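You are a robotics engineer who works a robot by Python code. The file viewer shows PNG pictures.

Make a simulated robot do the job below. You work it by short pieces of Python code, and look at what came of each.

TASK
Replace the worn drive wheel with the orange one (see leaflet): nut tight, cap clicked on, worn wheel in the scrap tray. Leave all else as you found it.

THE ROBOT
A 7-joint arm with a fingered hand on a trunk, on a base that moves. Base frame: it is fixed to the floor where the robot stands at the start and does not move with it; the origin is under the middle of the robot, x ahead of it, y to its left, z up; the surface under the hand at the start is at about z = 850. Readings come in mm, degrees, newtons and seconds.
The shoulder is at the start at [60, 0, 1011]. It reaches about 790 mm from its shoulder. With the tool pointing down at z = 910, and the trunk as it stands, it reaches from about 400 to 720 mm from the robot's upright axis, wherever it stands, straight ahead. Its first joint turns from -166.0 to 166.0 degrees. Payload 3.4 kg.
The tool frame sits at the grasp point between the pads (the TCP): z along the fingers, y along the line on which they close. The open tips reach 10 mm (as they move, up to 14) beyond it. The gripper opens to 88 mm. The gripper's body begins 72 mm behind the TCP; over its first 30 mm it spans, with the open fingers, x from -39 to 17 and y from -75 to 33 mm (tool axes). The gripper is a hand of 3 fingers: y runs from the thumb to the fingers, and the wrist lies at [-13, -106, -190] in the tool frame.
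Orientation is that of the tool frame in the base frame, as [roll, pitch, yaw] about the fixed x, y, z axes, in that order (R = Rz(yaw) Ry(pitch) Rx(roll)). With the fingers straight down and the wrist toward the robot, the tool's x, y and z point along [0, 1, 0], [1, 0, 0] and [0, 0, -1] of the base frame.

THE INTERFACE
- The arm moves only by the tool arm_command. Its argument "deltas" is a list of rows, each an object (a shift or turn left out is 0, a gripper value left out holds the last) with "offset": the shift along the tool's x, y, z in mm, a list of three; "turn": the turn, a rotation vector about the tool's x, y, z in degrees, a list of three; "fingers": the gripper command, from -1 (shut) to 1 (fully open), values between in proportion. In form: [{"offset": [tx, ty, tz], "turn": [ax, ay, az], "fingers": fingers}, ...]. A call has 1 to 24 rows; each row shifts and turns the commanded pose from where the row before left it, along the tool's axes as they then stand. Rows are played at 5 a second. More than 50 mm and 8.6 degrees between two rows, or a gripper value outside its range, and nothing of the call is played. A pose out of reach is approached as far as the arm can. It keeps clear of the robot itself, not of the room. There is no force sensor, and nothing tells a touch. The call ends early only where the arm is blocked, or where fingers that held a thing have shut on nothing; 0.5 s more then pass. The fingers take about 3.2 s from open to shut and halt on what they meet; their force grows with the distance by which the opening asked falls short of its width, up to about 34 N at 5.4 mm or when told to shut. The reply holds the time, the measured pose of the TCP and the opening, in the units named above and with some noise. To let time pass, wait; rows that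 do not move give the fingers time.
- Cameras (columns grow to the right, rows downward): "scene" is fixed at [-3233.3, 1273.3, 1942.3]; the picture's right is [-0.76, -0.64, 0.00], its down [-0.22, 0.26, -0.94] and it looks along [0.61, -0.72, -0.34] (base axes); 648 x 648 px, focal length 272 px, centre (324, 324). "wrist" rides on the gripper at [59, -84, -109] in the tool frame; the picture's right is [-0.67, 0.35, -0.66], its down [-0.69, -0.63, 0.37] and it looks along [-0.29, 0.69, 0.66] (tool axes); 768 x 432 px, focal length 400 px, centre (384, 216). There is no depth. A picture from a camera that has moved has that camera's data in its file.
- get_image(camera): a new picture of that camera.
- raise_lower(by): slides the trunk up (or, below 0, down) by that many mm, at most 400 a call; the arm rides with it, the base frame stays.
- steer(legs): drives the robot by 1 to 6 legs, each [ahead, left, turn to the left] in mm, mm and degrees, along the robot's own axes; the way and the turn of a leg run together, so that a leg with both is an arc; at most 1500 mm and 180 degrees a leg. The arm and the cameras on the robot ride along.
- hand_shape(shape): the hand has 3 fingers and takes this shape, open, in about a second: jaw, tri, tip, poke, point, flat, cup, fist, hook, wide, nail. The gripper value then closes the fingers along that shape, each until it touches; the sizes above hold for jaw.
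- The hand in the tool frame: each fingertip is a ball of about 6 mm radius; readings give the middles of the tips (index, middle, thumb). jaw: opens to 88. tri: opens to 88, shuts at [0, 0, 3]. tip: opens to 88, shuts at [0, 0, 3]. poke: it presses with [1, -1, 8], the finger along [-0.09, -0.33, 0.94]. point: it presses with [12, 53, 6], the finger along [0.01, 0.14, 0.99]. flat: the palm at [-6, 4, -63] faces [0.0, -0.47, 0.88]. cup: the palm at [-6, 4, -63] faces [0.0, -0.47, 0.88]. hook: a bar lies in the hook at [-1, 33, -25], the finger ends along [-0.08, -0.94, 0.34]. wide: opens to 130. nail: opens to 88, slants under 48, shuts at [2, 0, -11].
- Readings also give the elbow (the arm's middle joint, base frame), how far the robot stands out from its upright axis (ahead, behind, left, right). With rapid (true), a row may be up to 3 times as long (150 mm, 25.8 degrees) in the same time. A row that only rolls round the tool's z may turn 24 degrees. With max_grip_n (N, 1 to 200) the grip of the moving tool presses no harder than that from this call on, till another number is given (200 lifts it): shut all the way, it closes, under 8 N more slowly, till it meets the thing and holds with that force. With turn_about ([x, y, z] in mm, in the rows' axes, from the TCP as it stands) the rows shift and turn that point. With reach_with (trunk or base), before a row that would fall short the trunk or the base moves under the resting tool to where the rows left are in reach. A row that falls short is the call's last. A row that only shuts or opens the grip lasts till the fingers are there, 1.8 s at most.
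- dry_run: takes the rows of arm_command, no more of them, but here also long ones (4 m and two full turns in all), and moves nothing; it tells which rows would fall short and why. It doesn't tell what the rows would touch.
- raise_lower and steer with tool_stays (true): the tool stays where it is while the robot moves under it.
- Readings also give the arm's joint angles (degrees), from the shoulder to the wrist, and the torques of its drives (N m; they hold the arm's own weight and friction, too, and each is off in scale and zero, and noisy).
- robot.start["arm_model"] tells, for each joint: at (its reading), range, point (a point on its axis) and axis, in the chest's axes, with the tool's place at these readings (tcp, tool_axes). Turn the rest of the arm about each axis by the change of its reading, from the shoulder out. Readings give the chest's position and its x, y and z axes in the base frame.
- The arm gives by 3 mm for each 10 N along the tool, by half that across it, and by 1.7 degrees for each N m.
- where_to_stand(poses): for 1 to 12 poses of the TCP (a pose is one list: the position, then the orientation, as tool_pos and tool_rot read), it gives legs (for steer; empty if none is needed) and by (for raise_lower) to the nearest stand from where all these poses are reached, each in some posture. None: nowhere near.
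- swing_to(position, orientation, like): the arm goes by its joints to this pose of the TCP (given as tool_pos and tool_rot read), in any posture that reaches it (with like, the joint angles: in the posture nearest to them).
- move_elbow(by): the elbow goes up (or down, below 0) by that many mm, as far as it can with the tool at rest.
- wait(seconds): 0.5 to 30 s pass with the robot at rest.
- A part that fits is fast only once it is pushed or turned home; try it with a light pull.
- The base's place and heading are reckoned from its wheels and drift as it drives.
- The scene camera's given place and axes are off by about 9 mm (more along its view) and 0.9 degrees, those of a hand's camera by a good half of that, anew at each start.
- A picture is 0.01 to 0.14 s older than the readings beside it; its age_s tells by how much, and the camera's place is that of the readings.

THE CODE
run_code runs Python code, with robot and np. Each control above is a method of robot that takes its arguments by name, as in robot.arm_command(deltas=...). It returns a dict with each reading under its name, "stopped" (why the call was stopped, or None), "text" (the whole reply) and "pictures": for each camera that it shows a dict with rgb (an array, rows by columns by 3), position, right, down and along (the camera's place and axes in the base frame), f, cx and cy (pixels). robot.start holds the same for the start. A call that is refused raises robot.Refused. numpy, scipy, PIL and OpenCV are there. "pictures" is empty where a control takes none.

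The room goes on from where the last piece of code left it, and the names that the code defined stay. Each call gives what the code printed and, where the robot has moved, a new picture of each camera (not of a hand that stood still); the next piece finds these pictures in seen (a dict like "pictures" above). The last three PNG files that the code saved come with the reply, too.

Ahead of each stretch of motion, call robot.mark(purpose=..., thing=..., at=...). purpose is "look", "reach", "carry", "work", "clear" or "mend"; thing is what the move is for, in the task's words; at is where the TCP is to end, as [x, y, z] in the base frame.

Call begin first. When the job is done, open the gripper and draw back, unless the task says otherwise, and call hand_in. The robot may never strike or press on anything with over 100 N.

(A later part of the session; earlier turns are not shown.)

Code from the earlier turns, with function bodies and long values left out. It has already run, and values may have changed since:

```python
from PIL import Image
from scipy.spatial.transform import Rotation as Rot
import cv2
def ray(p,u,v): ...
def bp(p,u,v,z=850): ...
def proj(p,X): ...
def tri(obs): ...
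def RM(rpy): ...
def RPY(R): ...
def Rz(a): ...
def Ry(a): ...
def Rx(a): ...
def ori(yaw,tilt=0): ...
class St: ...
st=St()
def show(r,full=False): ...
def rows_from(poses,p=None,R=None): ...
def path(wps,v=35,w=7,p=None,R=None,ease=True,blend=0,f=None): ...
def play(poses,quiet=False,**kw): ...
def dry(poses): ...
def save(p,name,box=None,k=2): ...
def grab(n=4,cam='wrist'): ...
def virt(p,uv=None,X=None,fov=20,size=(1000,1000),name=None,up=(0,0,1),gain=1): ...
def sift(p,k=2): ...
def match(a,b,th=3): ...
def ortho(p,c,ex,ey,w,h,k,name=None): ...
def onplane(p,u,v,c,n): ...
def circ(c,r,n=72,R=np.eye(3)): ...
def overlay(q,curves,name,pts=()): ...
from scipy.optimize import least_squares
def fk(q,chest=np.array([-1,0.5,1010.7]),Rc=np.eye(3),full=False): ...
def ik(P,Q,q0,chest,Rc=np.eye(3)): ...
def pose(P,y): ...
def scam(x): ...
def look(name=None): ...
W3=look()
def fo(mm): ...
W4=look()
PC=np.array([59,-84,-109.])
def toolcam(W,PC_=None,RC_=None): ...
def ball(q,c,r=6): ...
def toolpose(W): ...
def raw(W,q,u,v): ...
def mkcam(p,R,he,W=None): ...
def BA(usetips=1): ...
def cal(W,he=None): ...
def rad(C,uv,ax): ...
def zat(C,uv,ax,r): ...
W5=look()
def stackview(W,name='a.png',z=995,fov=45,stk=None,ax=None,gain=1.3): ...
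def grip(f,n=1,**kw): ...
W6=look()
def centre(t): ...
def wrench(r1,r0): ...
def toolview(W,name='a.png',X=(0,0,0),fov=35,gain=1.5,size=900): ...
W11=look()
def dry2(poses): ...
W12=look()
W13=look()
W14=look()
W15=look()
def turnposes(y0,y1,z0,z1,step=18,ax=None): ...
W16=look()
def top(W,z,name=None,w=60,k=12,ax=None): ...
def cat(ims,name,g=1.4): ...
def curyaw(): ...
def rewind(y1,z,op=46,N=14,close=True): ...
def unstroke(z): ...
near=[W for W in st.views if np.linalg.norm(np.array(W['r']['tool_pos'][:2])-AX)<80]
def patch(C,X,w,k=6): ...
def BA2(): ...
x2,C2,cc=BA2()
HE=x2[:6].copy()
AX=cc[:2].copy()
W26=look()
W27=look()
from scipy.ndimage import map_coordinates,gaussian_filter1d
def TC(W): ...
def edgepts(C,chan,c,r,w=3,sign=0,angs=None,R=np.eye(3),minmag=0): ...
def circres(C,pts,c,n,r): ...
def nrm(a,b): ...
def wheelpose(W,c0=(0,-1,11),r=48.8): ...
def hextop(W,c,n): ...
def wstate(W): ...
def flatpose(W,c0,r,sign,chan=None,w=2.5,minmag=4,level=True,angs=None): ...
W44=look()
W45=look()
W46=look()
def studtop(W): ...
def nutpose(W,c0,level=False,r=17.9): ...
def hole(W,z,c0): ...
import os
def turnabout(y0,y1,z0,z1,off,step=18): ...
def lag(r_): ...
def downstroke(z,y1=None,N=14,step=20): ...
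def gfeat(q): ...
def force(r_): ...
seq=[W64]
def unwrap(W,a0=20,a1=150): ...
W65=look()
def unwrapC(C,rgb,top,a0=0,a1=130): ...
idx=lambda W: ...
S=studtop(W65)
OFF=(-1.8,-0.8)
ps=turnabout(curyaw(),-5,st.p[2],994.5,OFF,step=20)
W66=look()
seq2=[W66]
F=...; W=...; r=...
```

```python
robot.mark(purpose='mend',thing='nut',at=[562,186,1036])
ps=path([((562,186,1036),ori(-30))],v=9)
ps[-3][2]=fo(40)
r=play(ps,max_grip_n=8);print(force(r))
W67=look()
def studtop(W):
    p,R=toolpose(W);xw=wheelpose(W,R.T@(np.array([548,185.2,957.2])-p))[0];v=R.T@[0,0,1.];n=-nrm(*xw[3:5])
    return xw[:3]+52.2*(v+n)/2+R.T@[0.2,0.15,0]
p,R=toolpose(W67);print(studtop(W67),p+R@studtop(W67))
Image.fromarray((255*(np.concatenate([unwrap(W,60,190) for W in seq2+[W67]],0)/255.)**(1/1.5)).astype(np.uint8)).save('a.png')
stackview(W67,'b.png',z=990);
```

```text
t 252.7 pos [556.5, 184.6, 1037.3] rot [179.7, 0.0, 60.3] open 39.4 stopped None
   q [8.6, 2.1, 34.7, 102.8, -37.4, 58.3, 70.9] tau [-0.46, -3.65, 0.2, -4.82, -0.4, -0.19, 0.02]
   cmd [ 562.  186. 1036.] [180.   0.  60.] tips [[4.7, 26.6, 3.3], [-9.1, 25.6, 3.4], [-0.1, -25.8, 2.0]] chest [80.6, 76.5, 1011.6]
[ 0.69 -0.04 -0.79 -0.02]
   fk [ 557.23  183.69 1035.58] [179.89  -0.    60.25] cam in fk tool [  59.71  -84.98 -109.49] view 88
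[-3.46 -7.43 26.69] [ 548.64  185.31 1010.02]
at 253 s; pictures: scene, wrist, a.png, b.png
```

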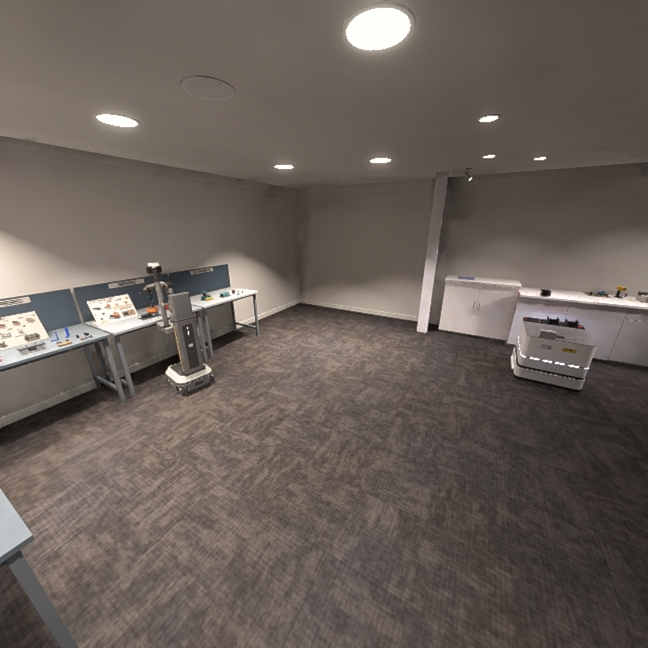

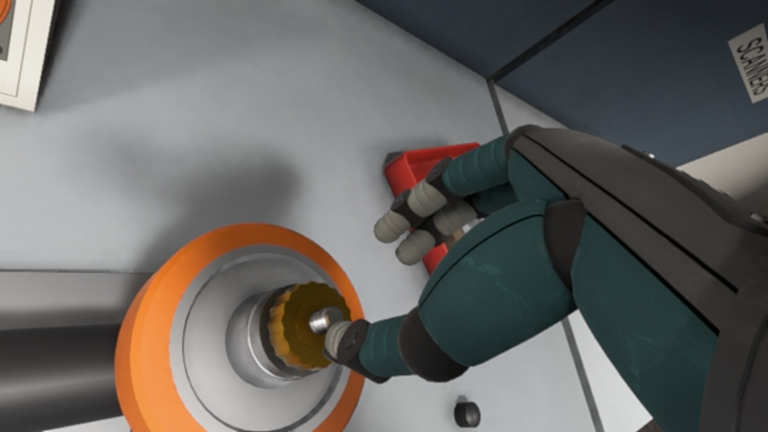

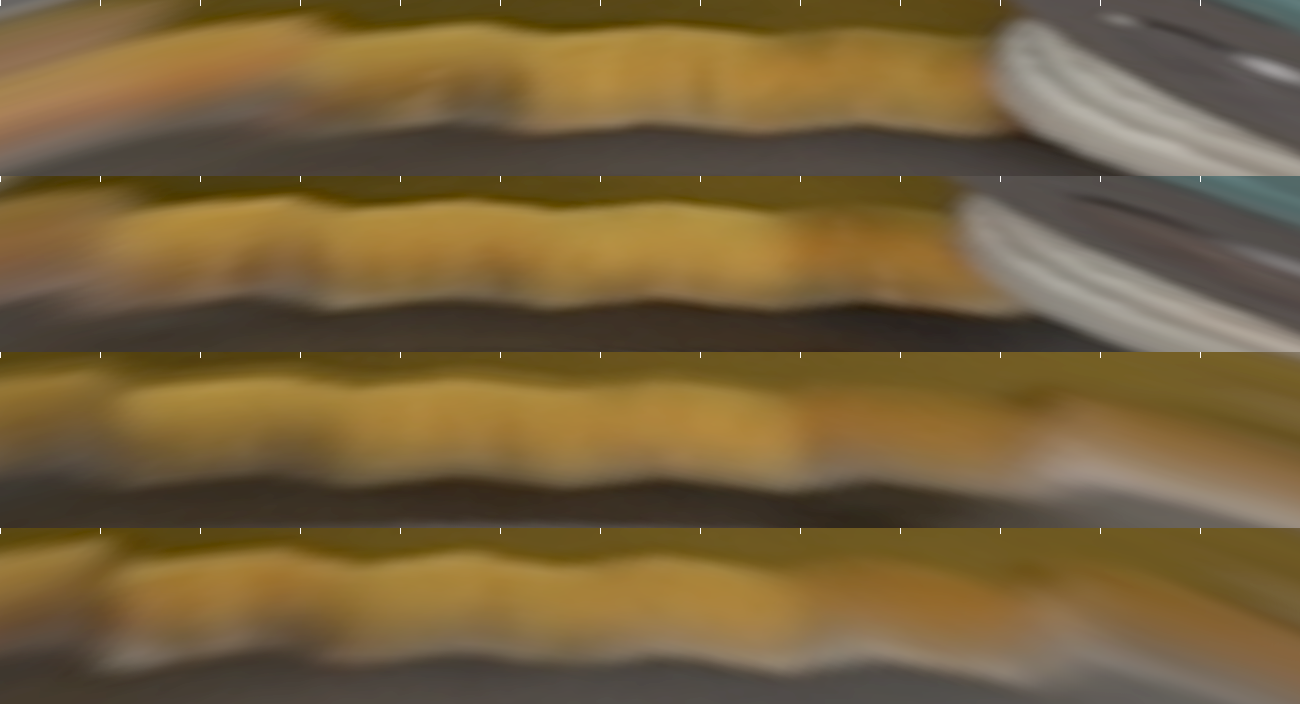

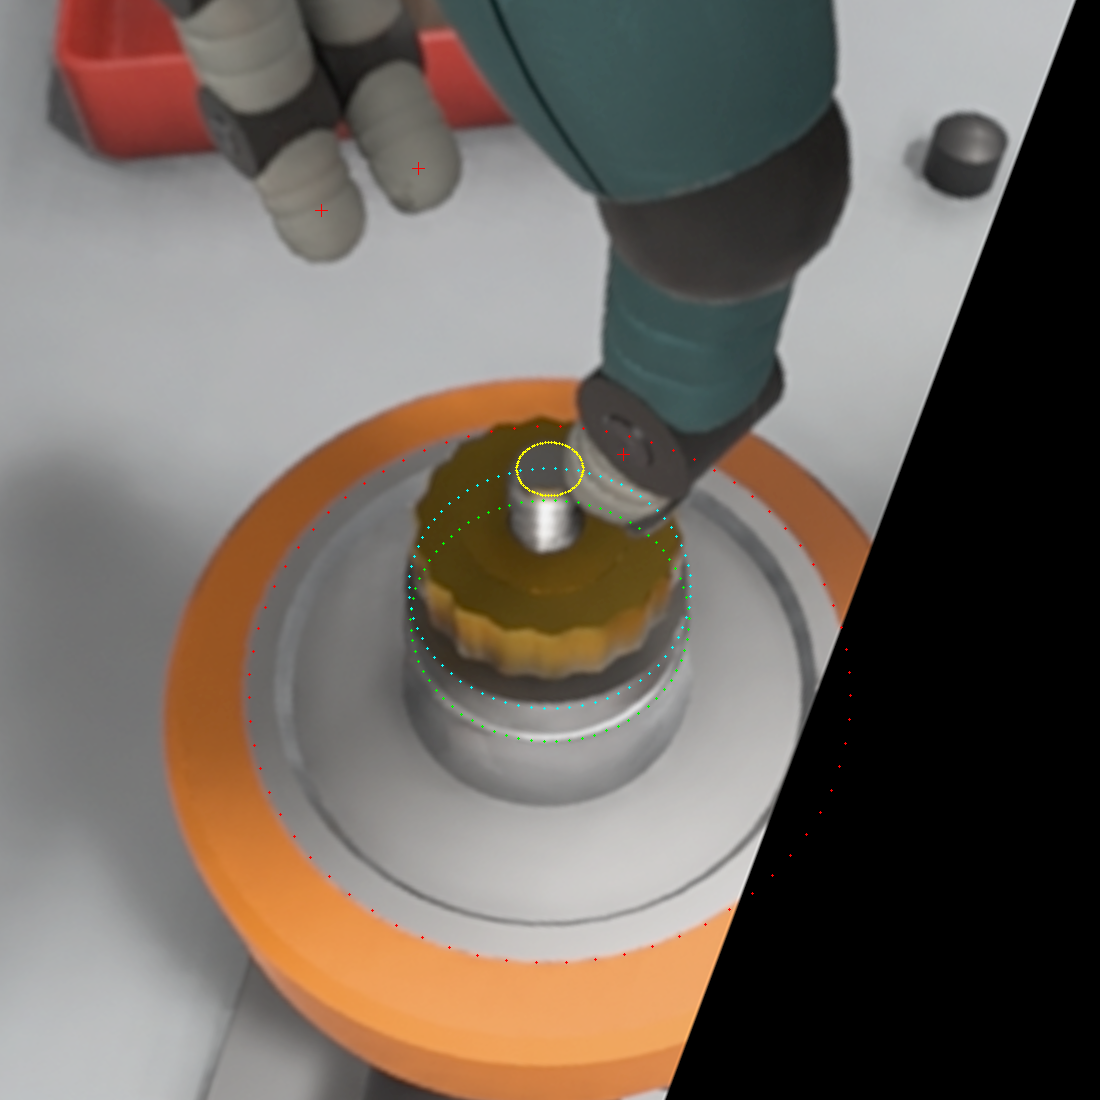

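```python
st.p,st.R=toolpose(W67);print(st.p)
def capsil(C,c,r=12,h=16,n=np.array([0,0,1.]),dome=3.):
    """silhouette points (image) of cap with bottom centre c, axis n (pointing to top)"""
    Rn=Rot.align_vectors([n],[[0,0,1]])[0].as_matrix()
    P=np.vstack([circ(c,r,120,Rn),circ(c+h*n,r,120,Rn)]+[circ(c+(h+dome*(1-k*k))*n,r*k,60,Rn) for k in(.9,.75,.5)])
    return proj(C,P)
def capfit(views,c0,up,r=None,h=None,tilt=False,sel=None):
    x=np.r_[c0,12,16,0,0].astype(float);A=np.radians(np.arange(0,360,5));D=np.c_[np.cos(A),np.sin(A)]
    def sil(C,x): return capsil(C,x[:3],x[3],x[4],up*nrm(x[5],x[6]))
    for w in(7,3):
        E=[]
        for C in views:
            S=sil(C,x);g=np.log(C['rgb'].astype(float).mean(2)+25);e=[]
            for d in D:
                p0=S[(S@d).argmax()];ts=np.linspace(-w,w,w*8+1);uv=p0+ts[:,None]*d
                pr=np.gradient(gaussian_filter1d(map_coordinates(g,[uv[:,1]-.5,uv[:,0]-.5],order=1),3,mode='nearest'));i=pr.argmax()
                if 1<i<len(ts)-2 and pr[i]>.012: e.append((*d,uv[i]@d))
            E.append(np.array(e))
        def f(x):
            res=[(sil(C,x)@e[:,:2].T).max(0)-e[:,2] for C,e in zip(views,E)]
            return np.r_[np.concatenate(res),0 if r is None else (x[3]-r)*100,0 if h is None else (x[4]-h)*100,x[5:7]*(.05 if tilt else 100)]
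        if r: x[3]=r
        if h: x[4]=h
        o=least_squares(f,x,loss='soft_l1',f_scale=.3);x=o.x
    return x,np.median(abs(o.fun))
xc,e=capfit([cal(W) for W in(W11,W12,W26,W27,W44,W45,W46)],(510,-83.5,852),1);print(xc,e)
for W in(W12,W44): print(capfit([cal(W)],xc[:3],1,r=12))
x5,e=capfit([C2[idx(W)] for W in(W3,W4,W5)],(*AX,997),1);print('on stud',x5,e)
ims=[]
for C,x in((cal(W12),xc),(cal(W44),xc),(C2[idx(W5)],x5)):
    q=virt(C,X=x[:3]+[0,0,8],fov=18,size=(520,520),gain=1.5);overlay(q,[circ(x[:3],x[3]),circ(x[:3]+[0,0,x[4]],x[3])],'t.png');ims.append(np.array(Image.open('t.png')))
os.remove('t.png');cat(ims,'a.png',1)
```

```text
[ 556.71  184.66 1036.75]
[512.56 -83.17 852.6   11.73  15.31   0.    -0.  ] 0.5414619330512096
(array([514.52, -86.06, 848.18,  12.  ,  15.92,   0.  ,   0.  ]), np.float64(0.01603858299802141))
(array([513.81, -83.57, 848.68,  12.  ,  16.35,  -0.  ,  -0.  ]), np.float64(0.027200189808311848))
on stud [548.5  184.99 998.37  11.71  17.16  -0.    -0.  ] 0.1567142509001016
at 253 s; pictures: a.png
```

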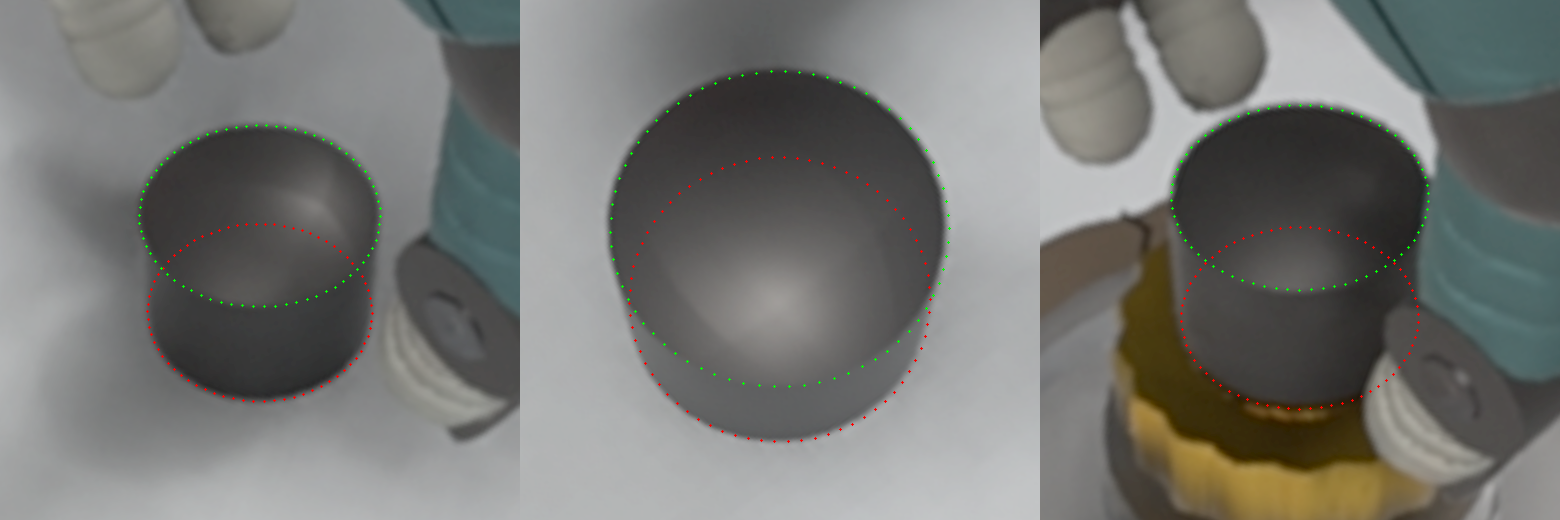

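```python
CAPY=-15;CAP=np.array([512.6,-83.3])-(ori(CAPY)@[-1.3,-.5,0])[:2]
robot.mark(purpose='reach',thing='cap',at=[float(CAP[0]),float(CAP[1]),864.5])
ps=path([((540,60,1030),ori(-25)),((*CAP,925),ori(CAPY)),((*CAP,878),ori(CAPY))],v=30,blend=1.,f=fo(38))
ps+=path([((*CAP,864.5),ori(CAPY))],v=7,ease=False,p=ps[-1][0],R=ps[-1][1])
r=play(ps)
W68=look();x=capfit([TC(W68)],(-1.3,-.5,12.5),-1,r=11.72,h=15.6);print(x)
def capshow(W,x,extra=(),size=600,fov=24):
    n=-nrm(x[5],x[6]);Rn=Rot.align_vectors([n],[[0,0,1]])[0].as_matrix();q=toolview(W,None,size=size,fov=fov,X=(0,0,8))
    overlay(q,[circ(x[:3],x[3],R=Rn),circ(x[:3]+n*x[4],x[3],R=Rn)]+list(extra),'t.png');im=np.array(Image.open('t.png'));os.remove('t.png');return im
cat([capshow(W68,x[0])],'a.png',1)
```

```text
t 257.2 pos [511.7, -80.2, 864.9] rot [179.9, -0.1, 74.5] open 38.4 stopped None
   q [23.2, 8.1, -4.9, 130.5, 58.2, 9.6, -67.4] tau [-0.33, -4.35, 0.15, -4.03, 0.15, -0.16, -0.06]
   cmd [513.42 -82.17 864.5 ] [-180.    0.   75.] tips [[5.2, 25.3, 2.9], [-10.0, 25.1, 2.6], [-0.1, -25.8, 2.0]] chest [80.7, 76.0, 1011.6]
   fk [512.61 -81.77 863.17] [-179.89   -0.19   74.46] cam in fk tool [  59.51  -85.18 -109.28] view 89
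(array([-1.86,  1.93, 12.47, 11.72, 15.6 ,  0.  , -0.  ]), np.float64(0.15560705221022886))
at 257 s; pictures: scene, wrist, a.png
```

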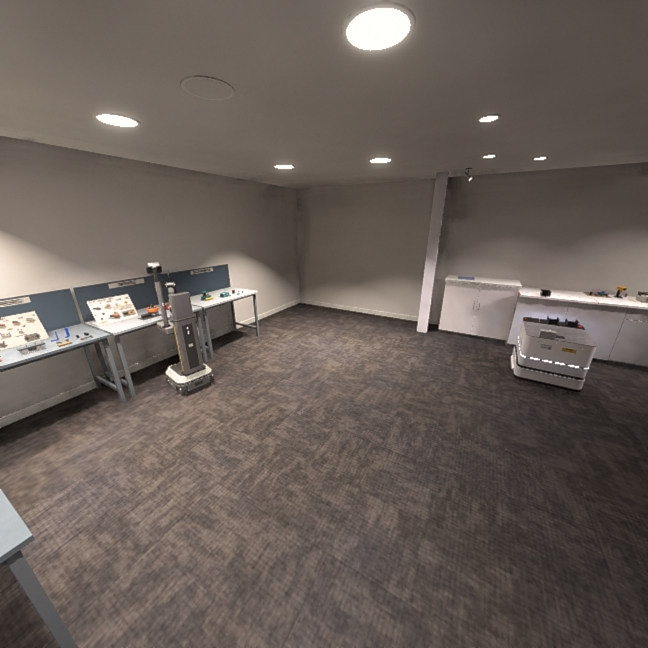

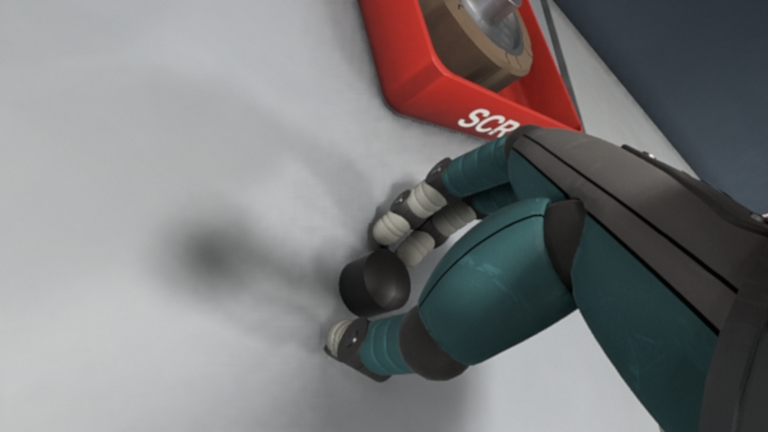

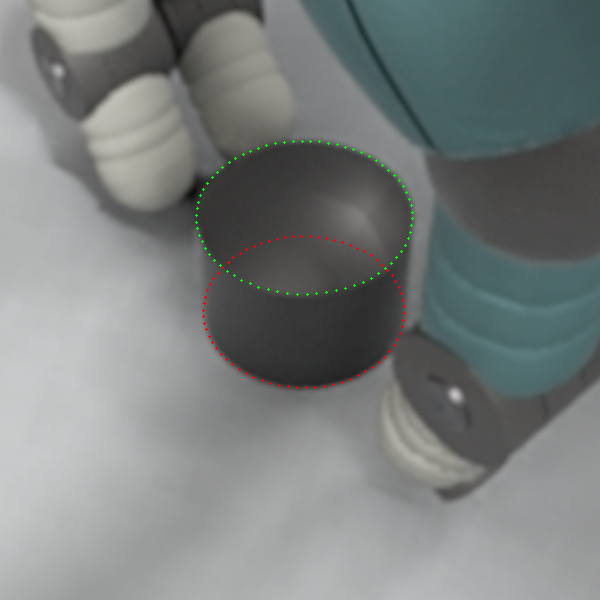

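```python
st.p=st.p+[-1.3,1.0,0.2]
P=st.p+st.R@[-0.4,2.3,0.5]
r=play([[P,st.R.copy(),None],[P,st.R.copy(),-1]],max_grip_n=10);print(centre(r['fingertips']))
W69=look();xa=capfit([TC(W69)],(-1.3,-.8,12),-1,r=11.72,h=15.6);print(xa)
if 10<r['opening']<24:
    robot.mark(purpose='carry',thing='cap',at=[549.5,185.5,1012])
    T=np.array([549.5,185.5])
    ps=path([((*P[:2],880),ori(-15)),((*P[:2],925),ori(-15)),((535,60,1045),ori(-15)),((*T,1050),ori(-15)),((*T,1027),ori(-15))],v=27,blend=.7)
    r=play(ps);print(centre(r['fingertips']))
    W70=look();xb=capfit([TC(W70)],xa[0][:3],-1,r=11.72,h=15.6);S=studtop(W70);print(xb,S)
    cat([capshow(W69,xa[0],size=750),capshow(W70,xb[0],[circ(S,4),circ(S+[0,0,11.5],5)],size=750)],'a.png',1)
```

```text
t 259.1 pos [513.1, -80.9, 863.6] rot [179.9, -0.1, 74.4] open 17.5 stopped None
   q [23.1, 8.4, -5.0, 130.1, 57.9, 9.7, -67.1] tau [-0.48, -4.75, -0.35, -3.8, -0.01, -0.1, 0.04]
   cmd [514.24 -82.16 864.2 ] [-180.    0.   75.] tips [[4.6, 12.0, 3.3], [-10.7, 14.2, 3.2], [-0.1, -16.1, 1.8]] chest [80.6, 76.0, 1011.6]
[-5.05 -0.83 16.05]
   fk [514.16 -82.43 863.22] [-179.9    -0.19   74.5 ] cam in fk tool [  59.67  -85.09 -111.24] view 90
(array([-3.42, -1.77, 12.26, 11.72, 15.6 , -0.  ,  0.  ]), np.float64(0.10194450155910317))
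t 263.7 pos [550.5, 185.9, 1025.4] rot [179.9, -0.1, 74.5] open 16.8 stopped None
   q [4.3, -3.1, 25.7, 109.5, -28.2, 46.1, 52.1] tau [-0.06, -3.97, -0.54, -4.7, -0.15, -0.31, -0.07]
   cmd [ 549.5  185.5 1027. ] [180.   0.  75.] tips [[6.0, 12.6, 3.1], [-9.0, 15.6, 2.9], [-0.1, -16.1, 1.8]] chest [80.6, 76.4, 1011.6]
[-4.36 -0.2  16.46]
   fk [ 550.78  183.75 1025.91] [-179.87   -0.14   74.51] cam in fk tool [  59.66  -85.7  -111.25] view 91
(array([-3.91, -0.16, 14.08, 11.72, 15.6 ,  0.  , -0.  ]), np.float64(0.2428877561975895)) [-0.06 -1.4  17.07]
at 264 s; pictures: scene, wrist, a.png
```

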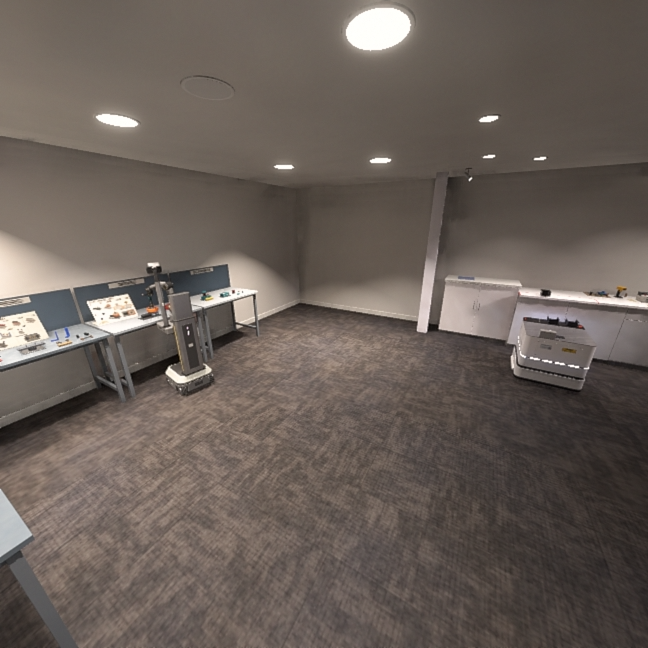

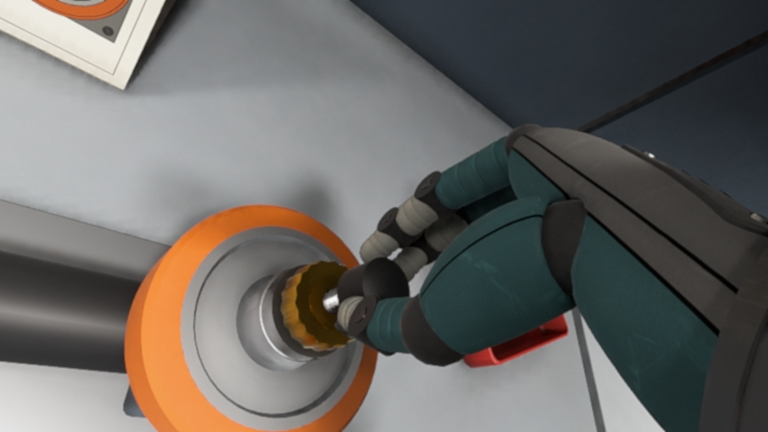

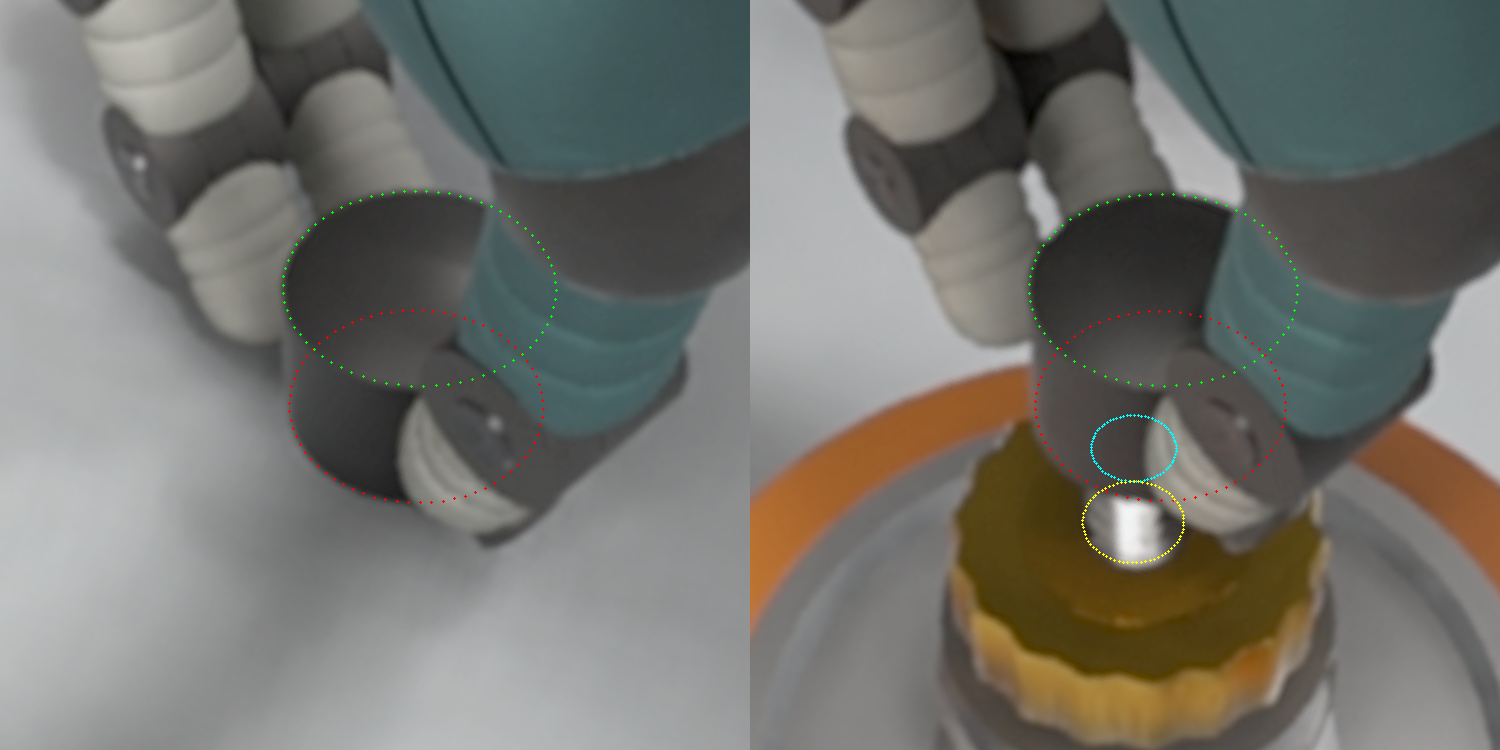

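```python
def capc(W,z=12.1,c0=(-3,-1.5,12.1)):
    x=capfit([TC(W)],c0,-1,r=11.72,h=15.6)[0];o=PC+HE[:3];x[:3]=o+(x[:3]-o)*(z-o[2])/(x[2]-o[2]);return x
c=capc(W70);e=S[:2]-c[:2];print(c,e)
r=play([[st.p+st.R@[*(e*.85),2.5],st.R.copy(),None]])
W71=look();S=studtop(W71);c=capc(W71);print(S,c,S[:2]-c[:2],force(r))
```

```text
[-2.89 -1.6  12.1  11.72 15.6   0.    0.  ] [2.83 0.2 ]
t 264.3 pos [551.3, 187.4, 1025.3] rot [179.9, -0.1, 74.4] open 16.8 stopped None
   q [4.2, -2.7, 26.0, 109.5, -28.8, 46.0, 52.9] tau [-0.47, -3.45, -0.08, -5.12, -0.32, -0.28, 0.04]
   cmd [ 550.28  187.78 1024.5 ] [180.   0.  75.] tips [[6.0, 12.6, 3.1], [-9.0, 15.6, 2.9], [-0.1, -16.1, 1.8]] chest [80.6, 76.5, 1011.6]
   fk [ 551.36  185.76 1023.83] [-179.88   -0.13   74.49] cam in fk tool [  59.07  -85.   -110.16] view 92
[-1.79 -1.96 14.79] [-2.9  -1.62 12.1  11.72 15.6  -0.   -0.  ] [ 1.11 -0.34] [ 0.77 -0.03 -0.63 -0.05]
at 264 s; pictures: scene, wrist
```

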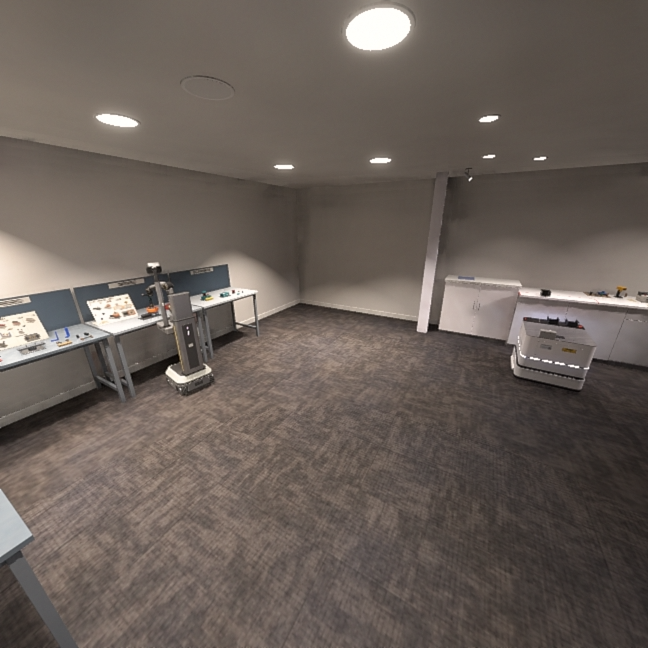

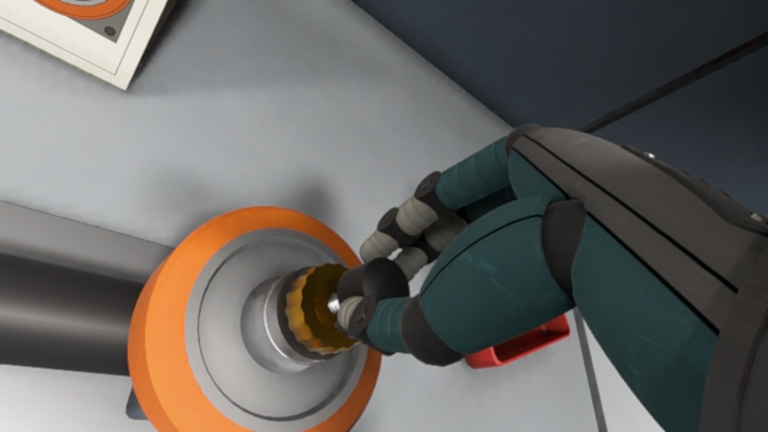

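```python
r=play([[st.p+st.R@[1.0,-0.3,z],st.R.copy(),None] for z in(1,2.5,4.5,6)])
W72=look();S=studtop(W72);c=capc(W72);print(S,c,S[:2]-c[:2],force(r))
cat([capshow(W,capc(W),size=750) for W in(W71,W72)],'a.png',1)
```

```text
t 265.7 pos [551.2, 188.8, 1018.2] rot [179.9, -0.1, 74.4] open 16.8 stopped None
   q [4.1, -2.0, 26.2, 110.0, -29.8, 45.3, 54.1] tau [-0.24, -3.81, -0.21, -4.87, -0.29, -0.33, 0.0]
   cmd [ 550.25  188.82 1018.5 ] [180.   0.  75.] tips [[4.5, 11.1, 2.9], [-10.4, 14.0, 2.7], [1.4, -16.7, 1.6]] chest [80.5, 76.4, 1011.6]
   fk [ 552.32  186.87 1017.35] [-179.79   -0.09   74.46] cam in fk tool [  61.33  -85.93 -110.84] view 93
[-3.85 -2.09  8.95] [-3.59 -2.02 12.1  11.72 15.6   0.   -0.  ] [-0.26 -0.06] [ 0.8  -0.   -0.6  -0.01]
at 266 s; pictures: scene, wrist, a.png
```

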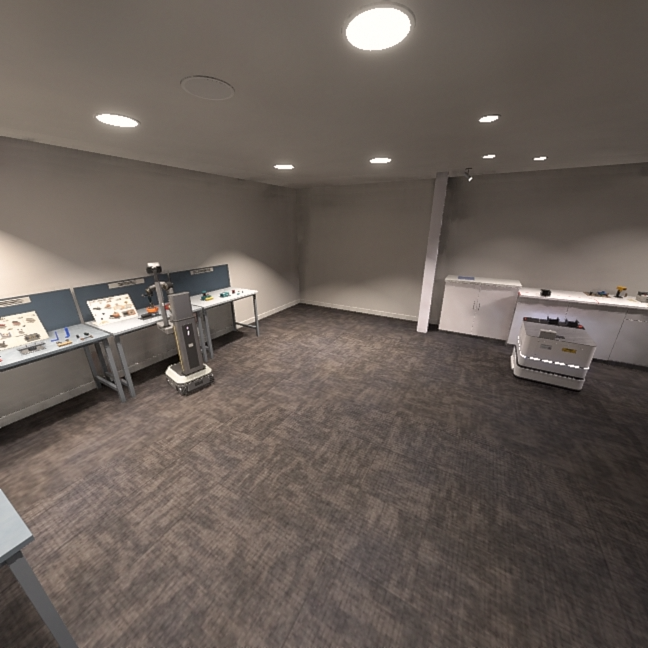

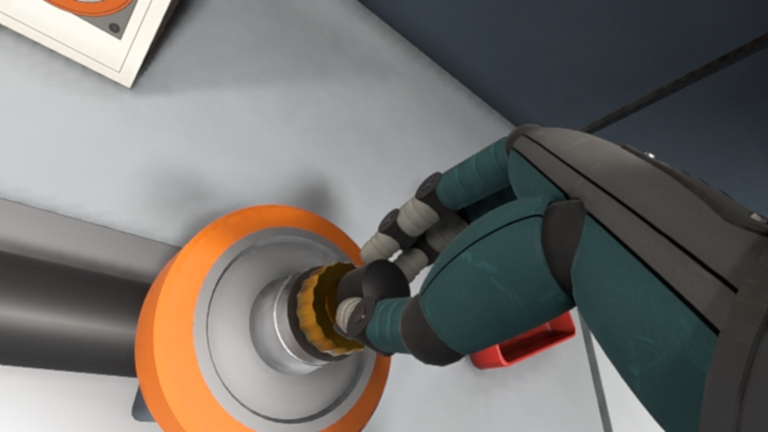

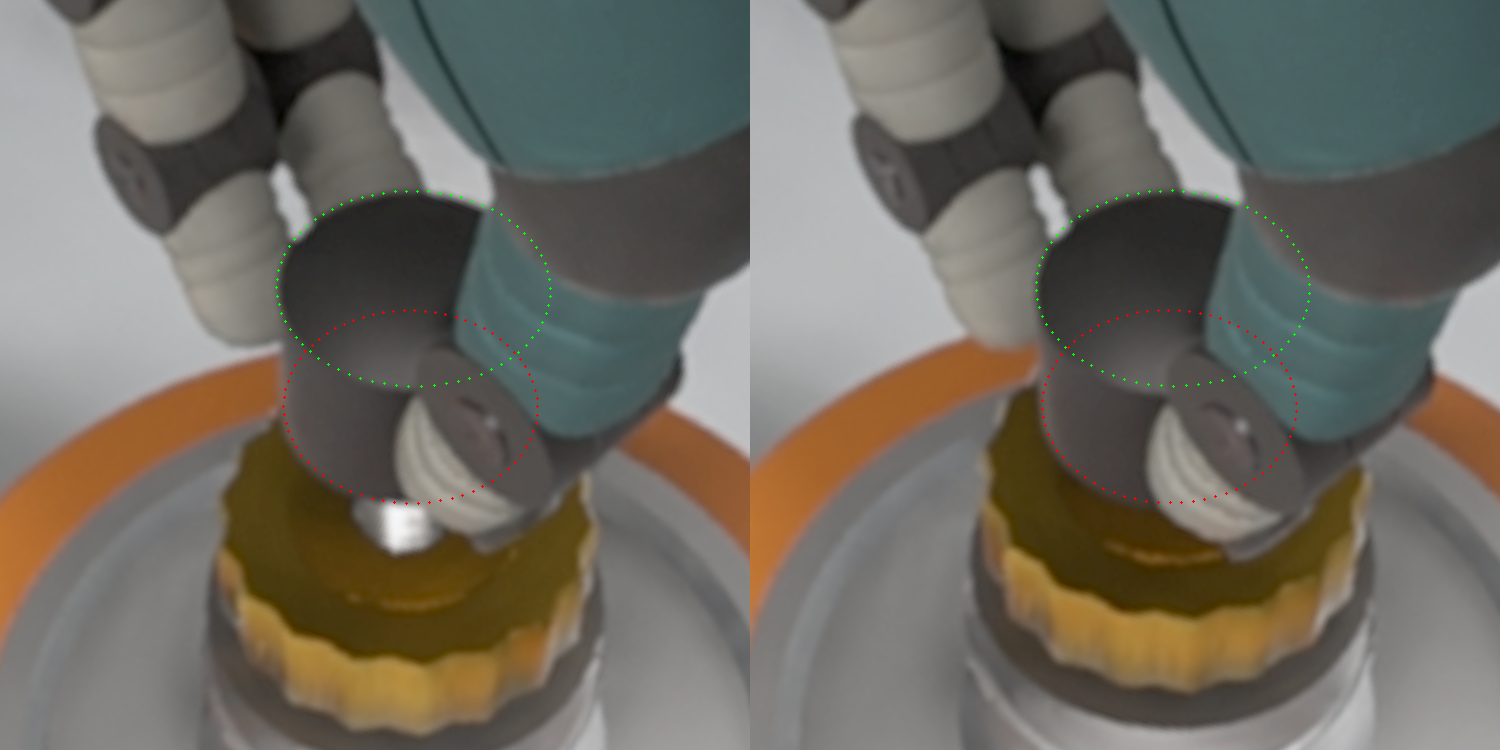

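```python
def onaxis(C,x,ax):
    d=x-C['position'];t=((ax-C['position'][:2])@d[:2])/(d[:2]@d[:2]);return C['position']+t*d
for W in(W4,W5,W6):
    C=C2[idx(W)];x=capfit([C],(*AX,999.8),1,r=11.72,h=15.6)[0];print('ref depth',1009.3-(onaxis(C,x[:3]+[0,0,15.6],AX)[2]-15.6))
def depth(W,g=9):
    S=studtop(W);C=TC(W);x=capfit([C],S+[0,0,g],-1,r=11.72,h=15.6)[0];x[:3]=onaxis(C,x[:3]-[0,0,15.6],S[:2])+[0,0,15.6]
    print('stud',S,'cap',x[:3],'depth',round(x[2]-S[2],2),'F',force(W['r']));return x
depth(W72,3)
robot.mark(purpose='work',thing='cap',at=[549.8,188,1010])
r=play([[st.p+st.R@[-0.9,-0.4,z],st.R.copy(),None] for z in(2,4.5,7,9)],max_grip_n=18)
W73=look();x=depth(W73)
cat([toolview(W6,None,size=750,fov=24,X=(0,0,8))['rgb'],capshow(W73,x,size=750)],'a.png',1)
```

```text
ref depth 9.648647096076843
ref depth 9.46127582726524
ref depth 9.68360567634511
stud [-3.85 -2.09  8.95] cap [-3.65 -1.94 12.43] depth 3.48 F [ 0.8  -0.   -0.6  -0.01]
t 267.0 pos [549.7, 189.3, 1013.3] rot [179.8, -0.1, 74.5] open 15.2 stopped None
   q [4.0, -1.9, 26.2, 111.0, -30.7, 44.2, 55.2] tau [-0.01, -2.1, -0.71, -2.47, -0.24, 0.06, -0.07]
   cmd [ 549.63  188.05 1009.5 ] [180.   0.  75.] tips [[6.0, 10.3, 3.7], [-9.4, 13.9, 3.0], [0.7, -15.0, 2.0]] chest [80.1, 76.5, 1011.7]
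   fk [ 552.29  186.93 1012.01] [179.94  -0.16  74.5 ] cam in fk tool [  60.65  -86.04 -110.2 ] view 94
stud [-3.28 -1.56  2.79] cap [-3.74 -1.9  10.99] depth 8.2 F [ 1.28 -1.   -5.52  0.02]
at 267 s; pictures: scene, wrist, a.png
```

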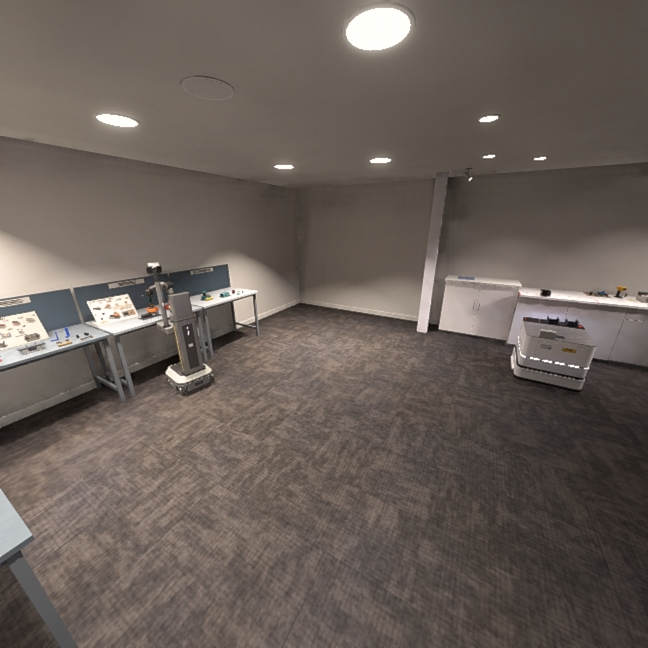

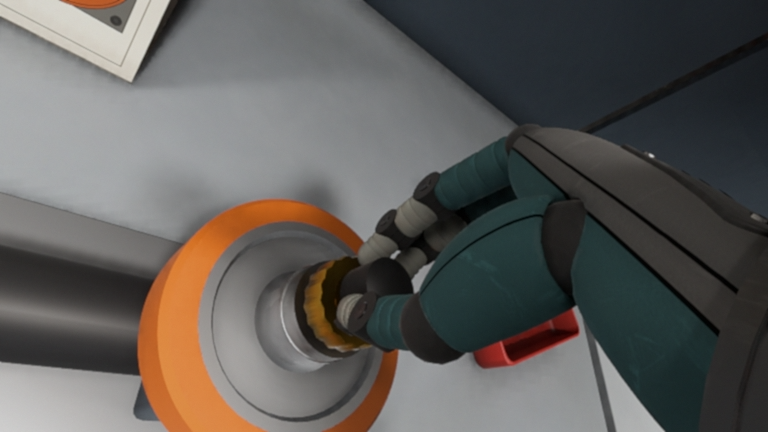

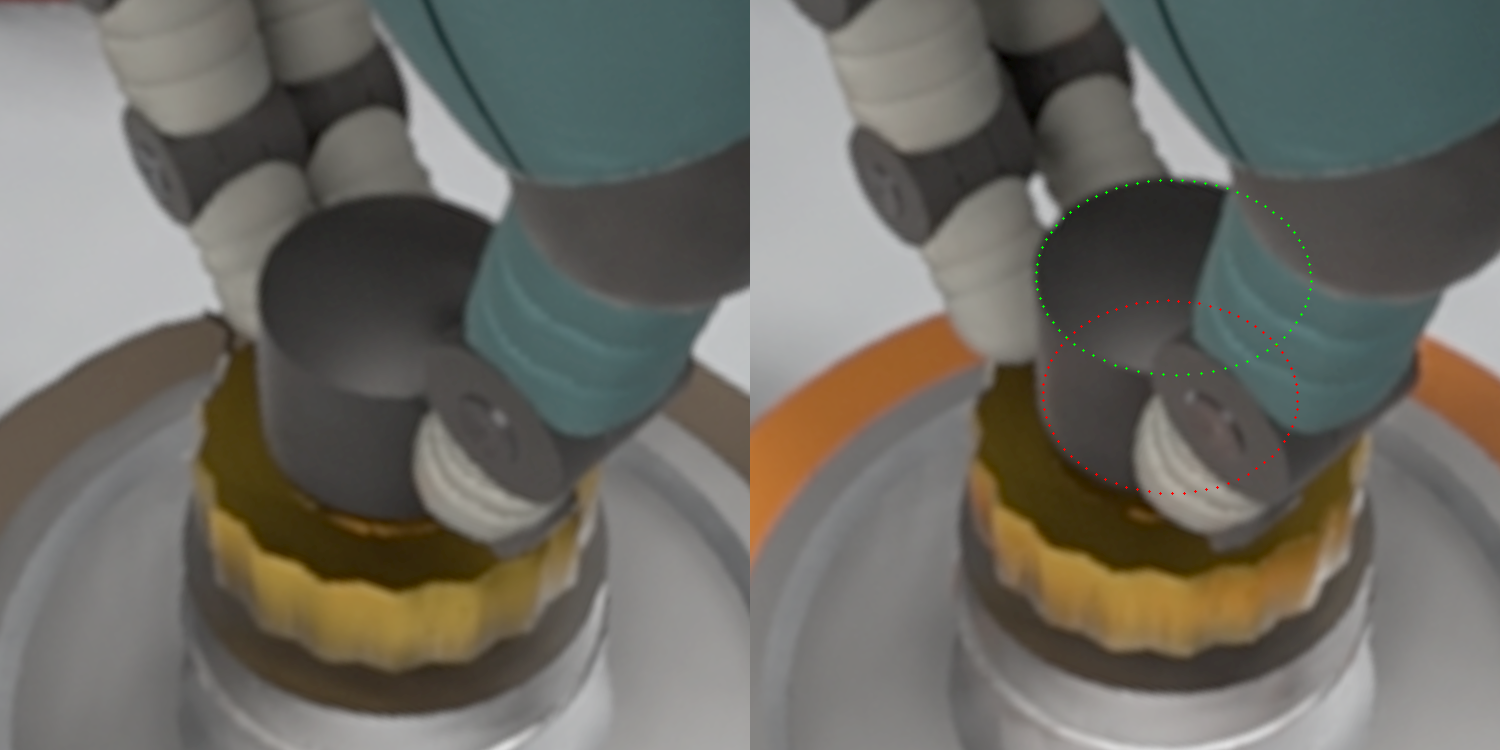

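```python
r=play([[st.p+st.R@[0,0,z],st.R.copy(),None] for z in(2.5,5)],max_grip_n=20)
W74=look();x=depth(W74)
cat([toolview(W6,None,size=750,fov=24,X=(0,0,8))['rgb'],capshow(W74,x,size=750)],'a.png',1)
```

```text
t 267.7 pos [550.4, 189.6, 1009.0] rot [179.8, -0.2, 74.5] open 14.9 stopped None
   q [4.0, -1.6, 26.3, 111.4, -31.2, 43.7, 55.8] tau [0.59, -1.3, -1.86, -0.99, -0.24, 0.23, -0.12]
   cmd [ 549.63  188.05 1004.5 ] [180.   0.  75.] tips [[5.9, 8.4, 2.2], [-8.9, 13.0, 1.8], [0.7, -15.0, 2.0]] chest [79.5, 77.1, 1011.8]
   fk [ 552.48  187.32 1008.26] [179.98  -0.17  74.53] cam in fk tool [  60.41  -86.51 -111.19] view 95
stud [-4.   -1.12  0.55] cap [-4.33 -1.36 10.17] depth 9.63 F [ 2.34 -2.05 -8.62  0.03]
at 268 s; pictures: scene, wrist, a.png
```

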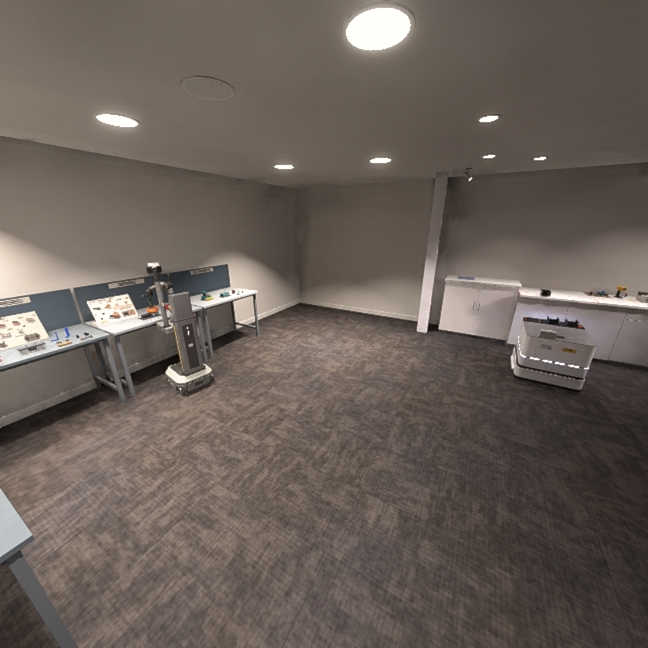

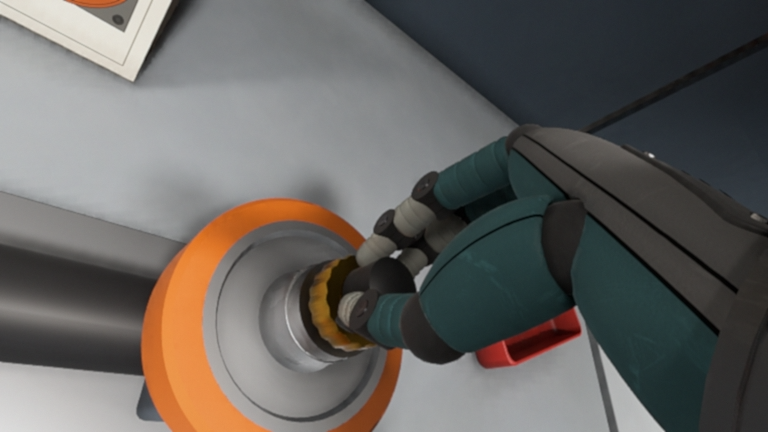

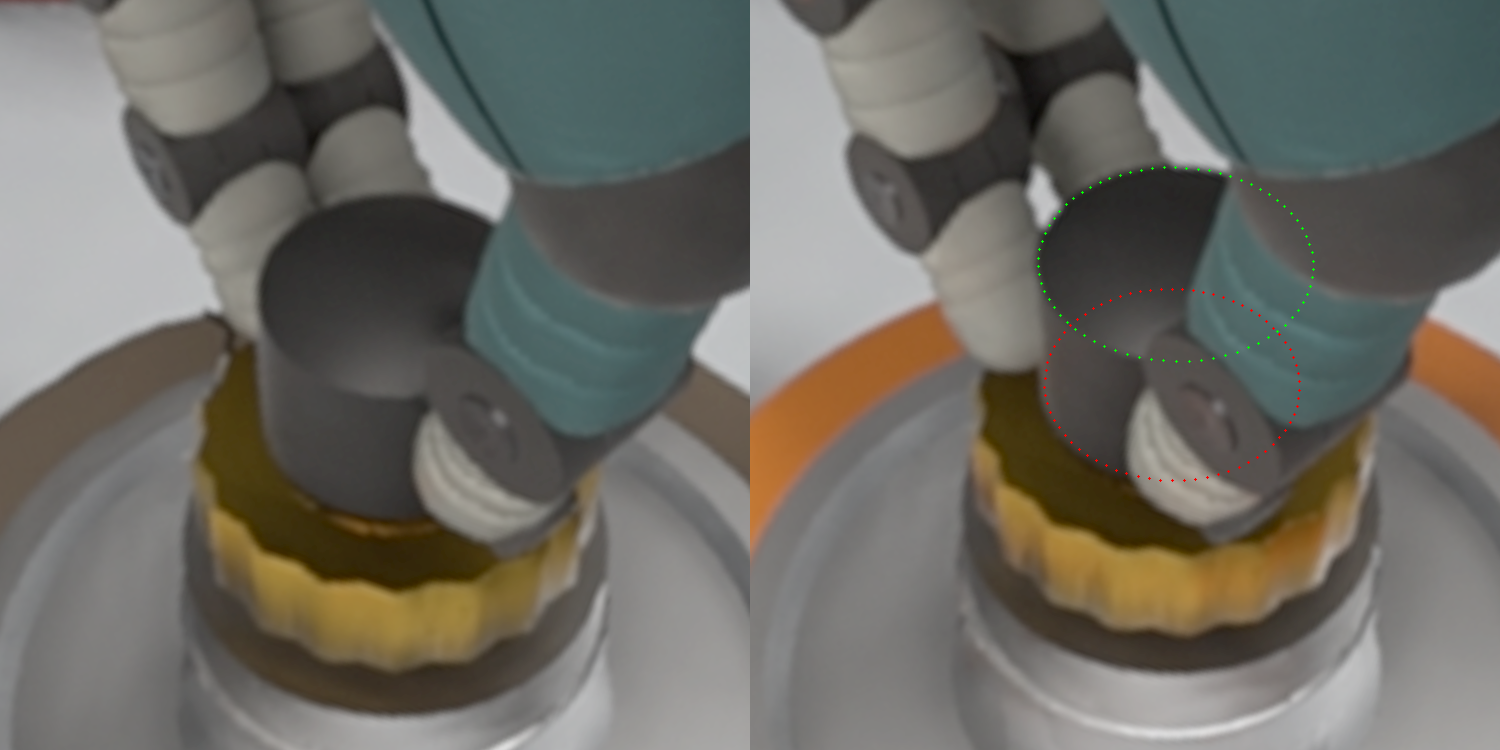

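```python
r=play([[st.p+st.R@[0,0,3.5],st.R.copy(),None]])
W75=look();x1_=depth(W75)
r=play([[np.array([549.3,187.2,z]),st.R.copy(),None] for z in(1006,1010,1013)],max_grip_n=14)
W76=look();x2_=depth(W76)
cat([capshow(W75,x1_,size=750),capshow(W76,x2_,size=750)],'a.png',1)
```

```text
t 268.2 pos [550.3, 188.1, 1009.3] rot [179.6, -0.2, 74.5] open 15.0 stopped None
   q [4.0, -1.7, 26.3, 111.7, -31.4, 43.3, 56.2] tau [0.64, 0.5, -1.68, 1.33, 0.09, 0.77, -0.22]
   cmd [ 549.63  188.05 1001.  ] [180.   0.  75.] tips [[5.9, 8.4, 2.2], [-8.9, 13.0, 1.8], [1.1, -14.3, 1.9]] chest [79.4, 77.0, 1011.9]
   fk [ 552.59  187.51 1007.6 ] [179.79  -0.36  74.48] cam in fk tool [  60.21  -87.2  -110.65] view 96
stud [-4.03 -1.02 -0.25] cap [-4.39 -1.28  9.15] depth 9.4 F [  0.85  -2.2  -13.27   0.06]
t 269.3 pos [550.8, 189.2, 1010.1] rot [179.9, 0.1, 74.6] open 14.3 stopped None
   q [3.9, -2.0, 26.2, 111.3, -30.6, 44.0, 55.2] tau [1.5, -4.53, -2.81, -4.71, -0.97, 0.4, -0.16]
   cmd [ 549.3  187.2 1013. ] [180.   0.  75.] tips [[5.1, 9.1, 3.4], [-9.6, 13.7, 2.9], [1.0, -14.8, 2.3]] chest [80.6, 78.1, 1010.7]
   fk [ 551.21  187.83 1010.79] [-179.97   -0.21   74.66] cam in fk tool [  61.44  -84.73 -110.25] view 97
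stud [-4.49 -1.18  1.2 ] cap [-4.75 -1.37 10.65] depth 9.45 F [ 0.07 -5.13  0.99  0.01]
at 269 s; pictures: scene, wrist, a.png
```

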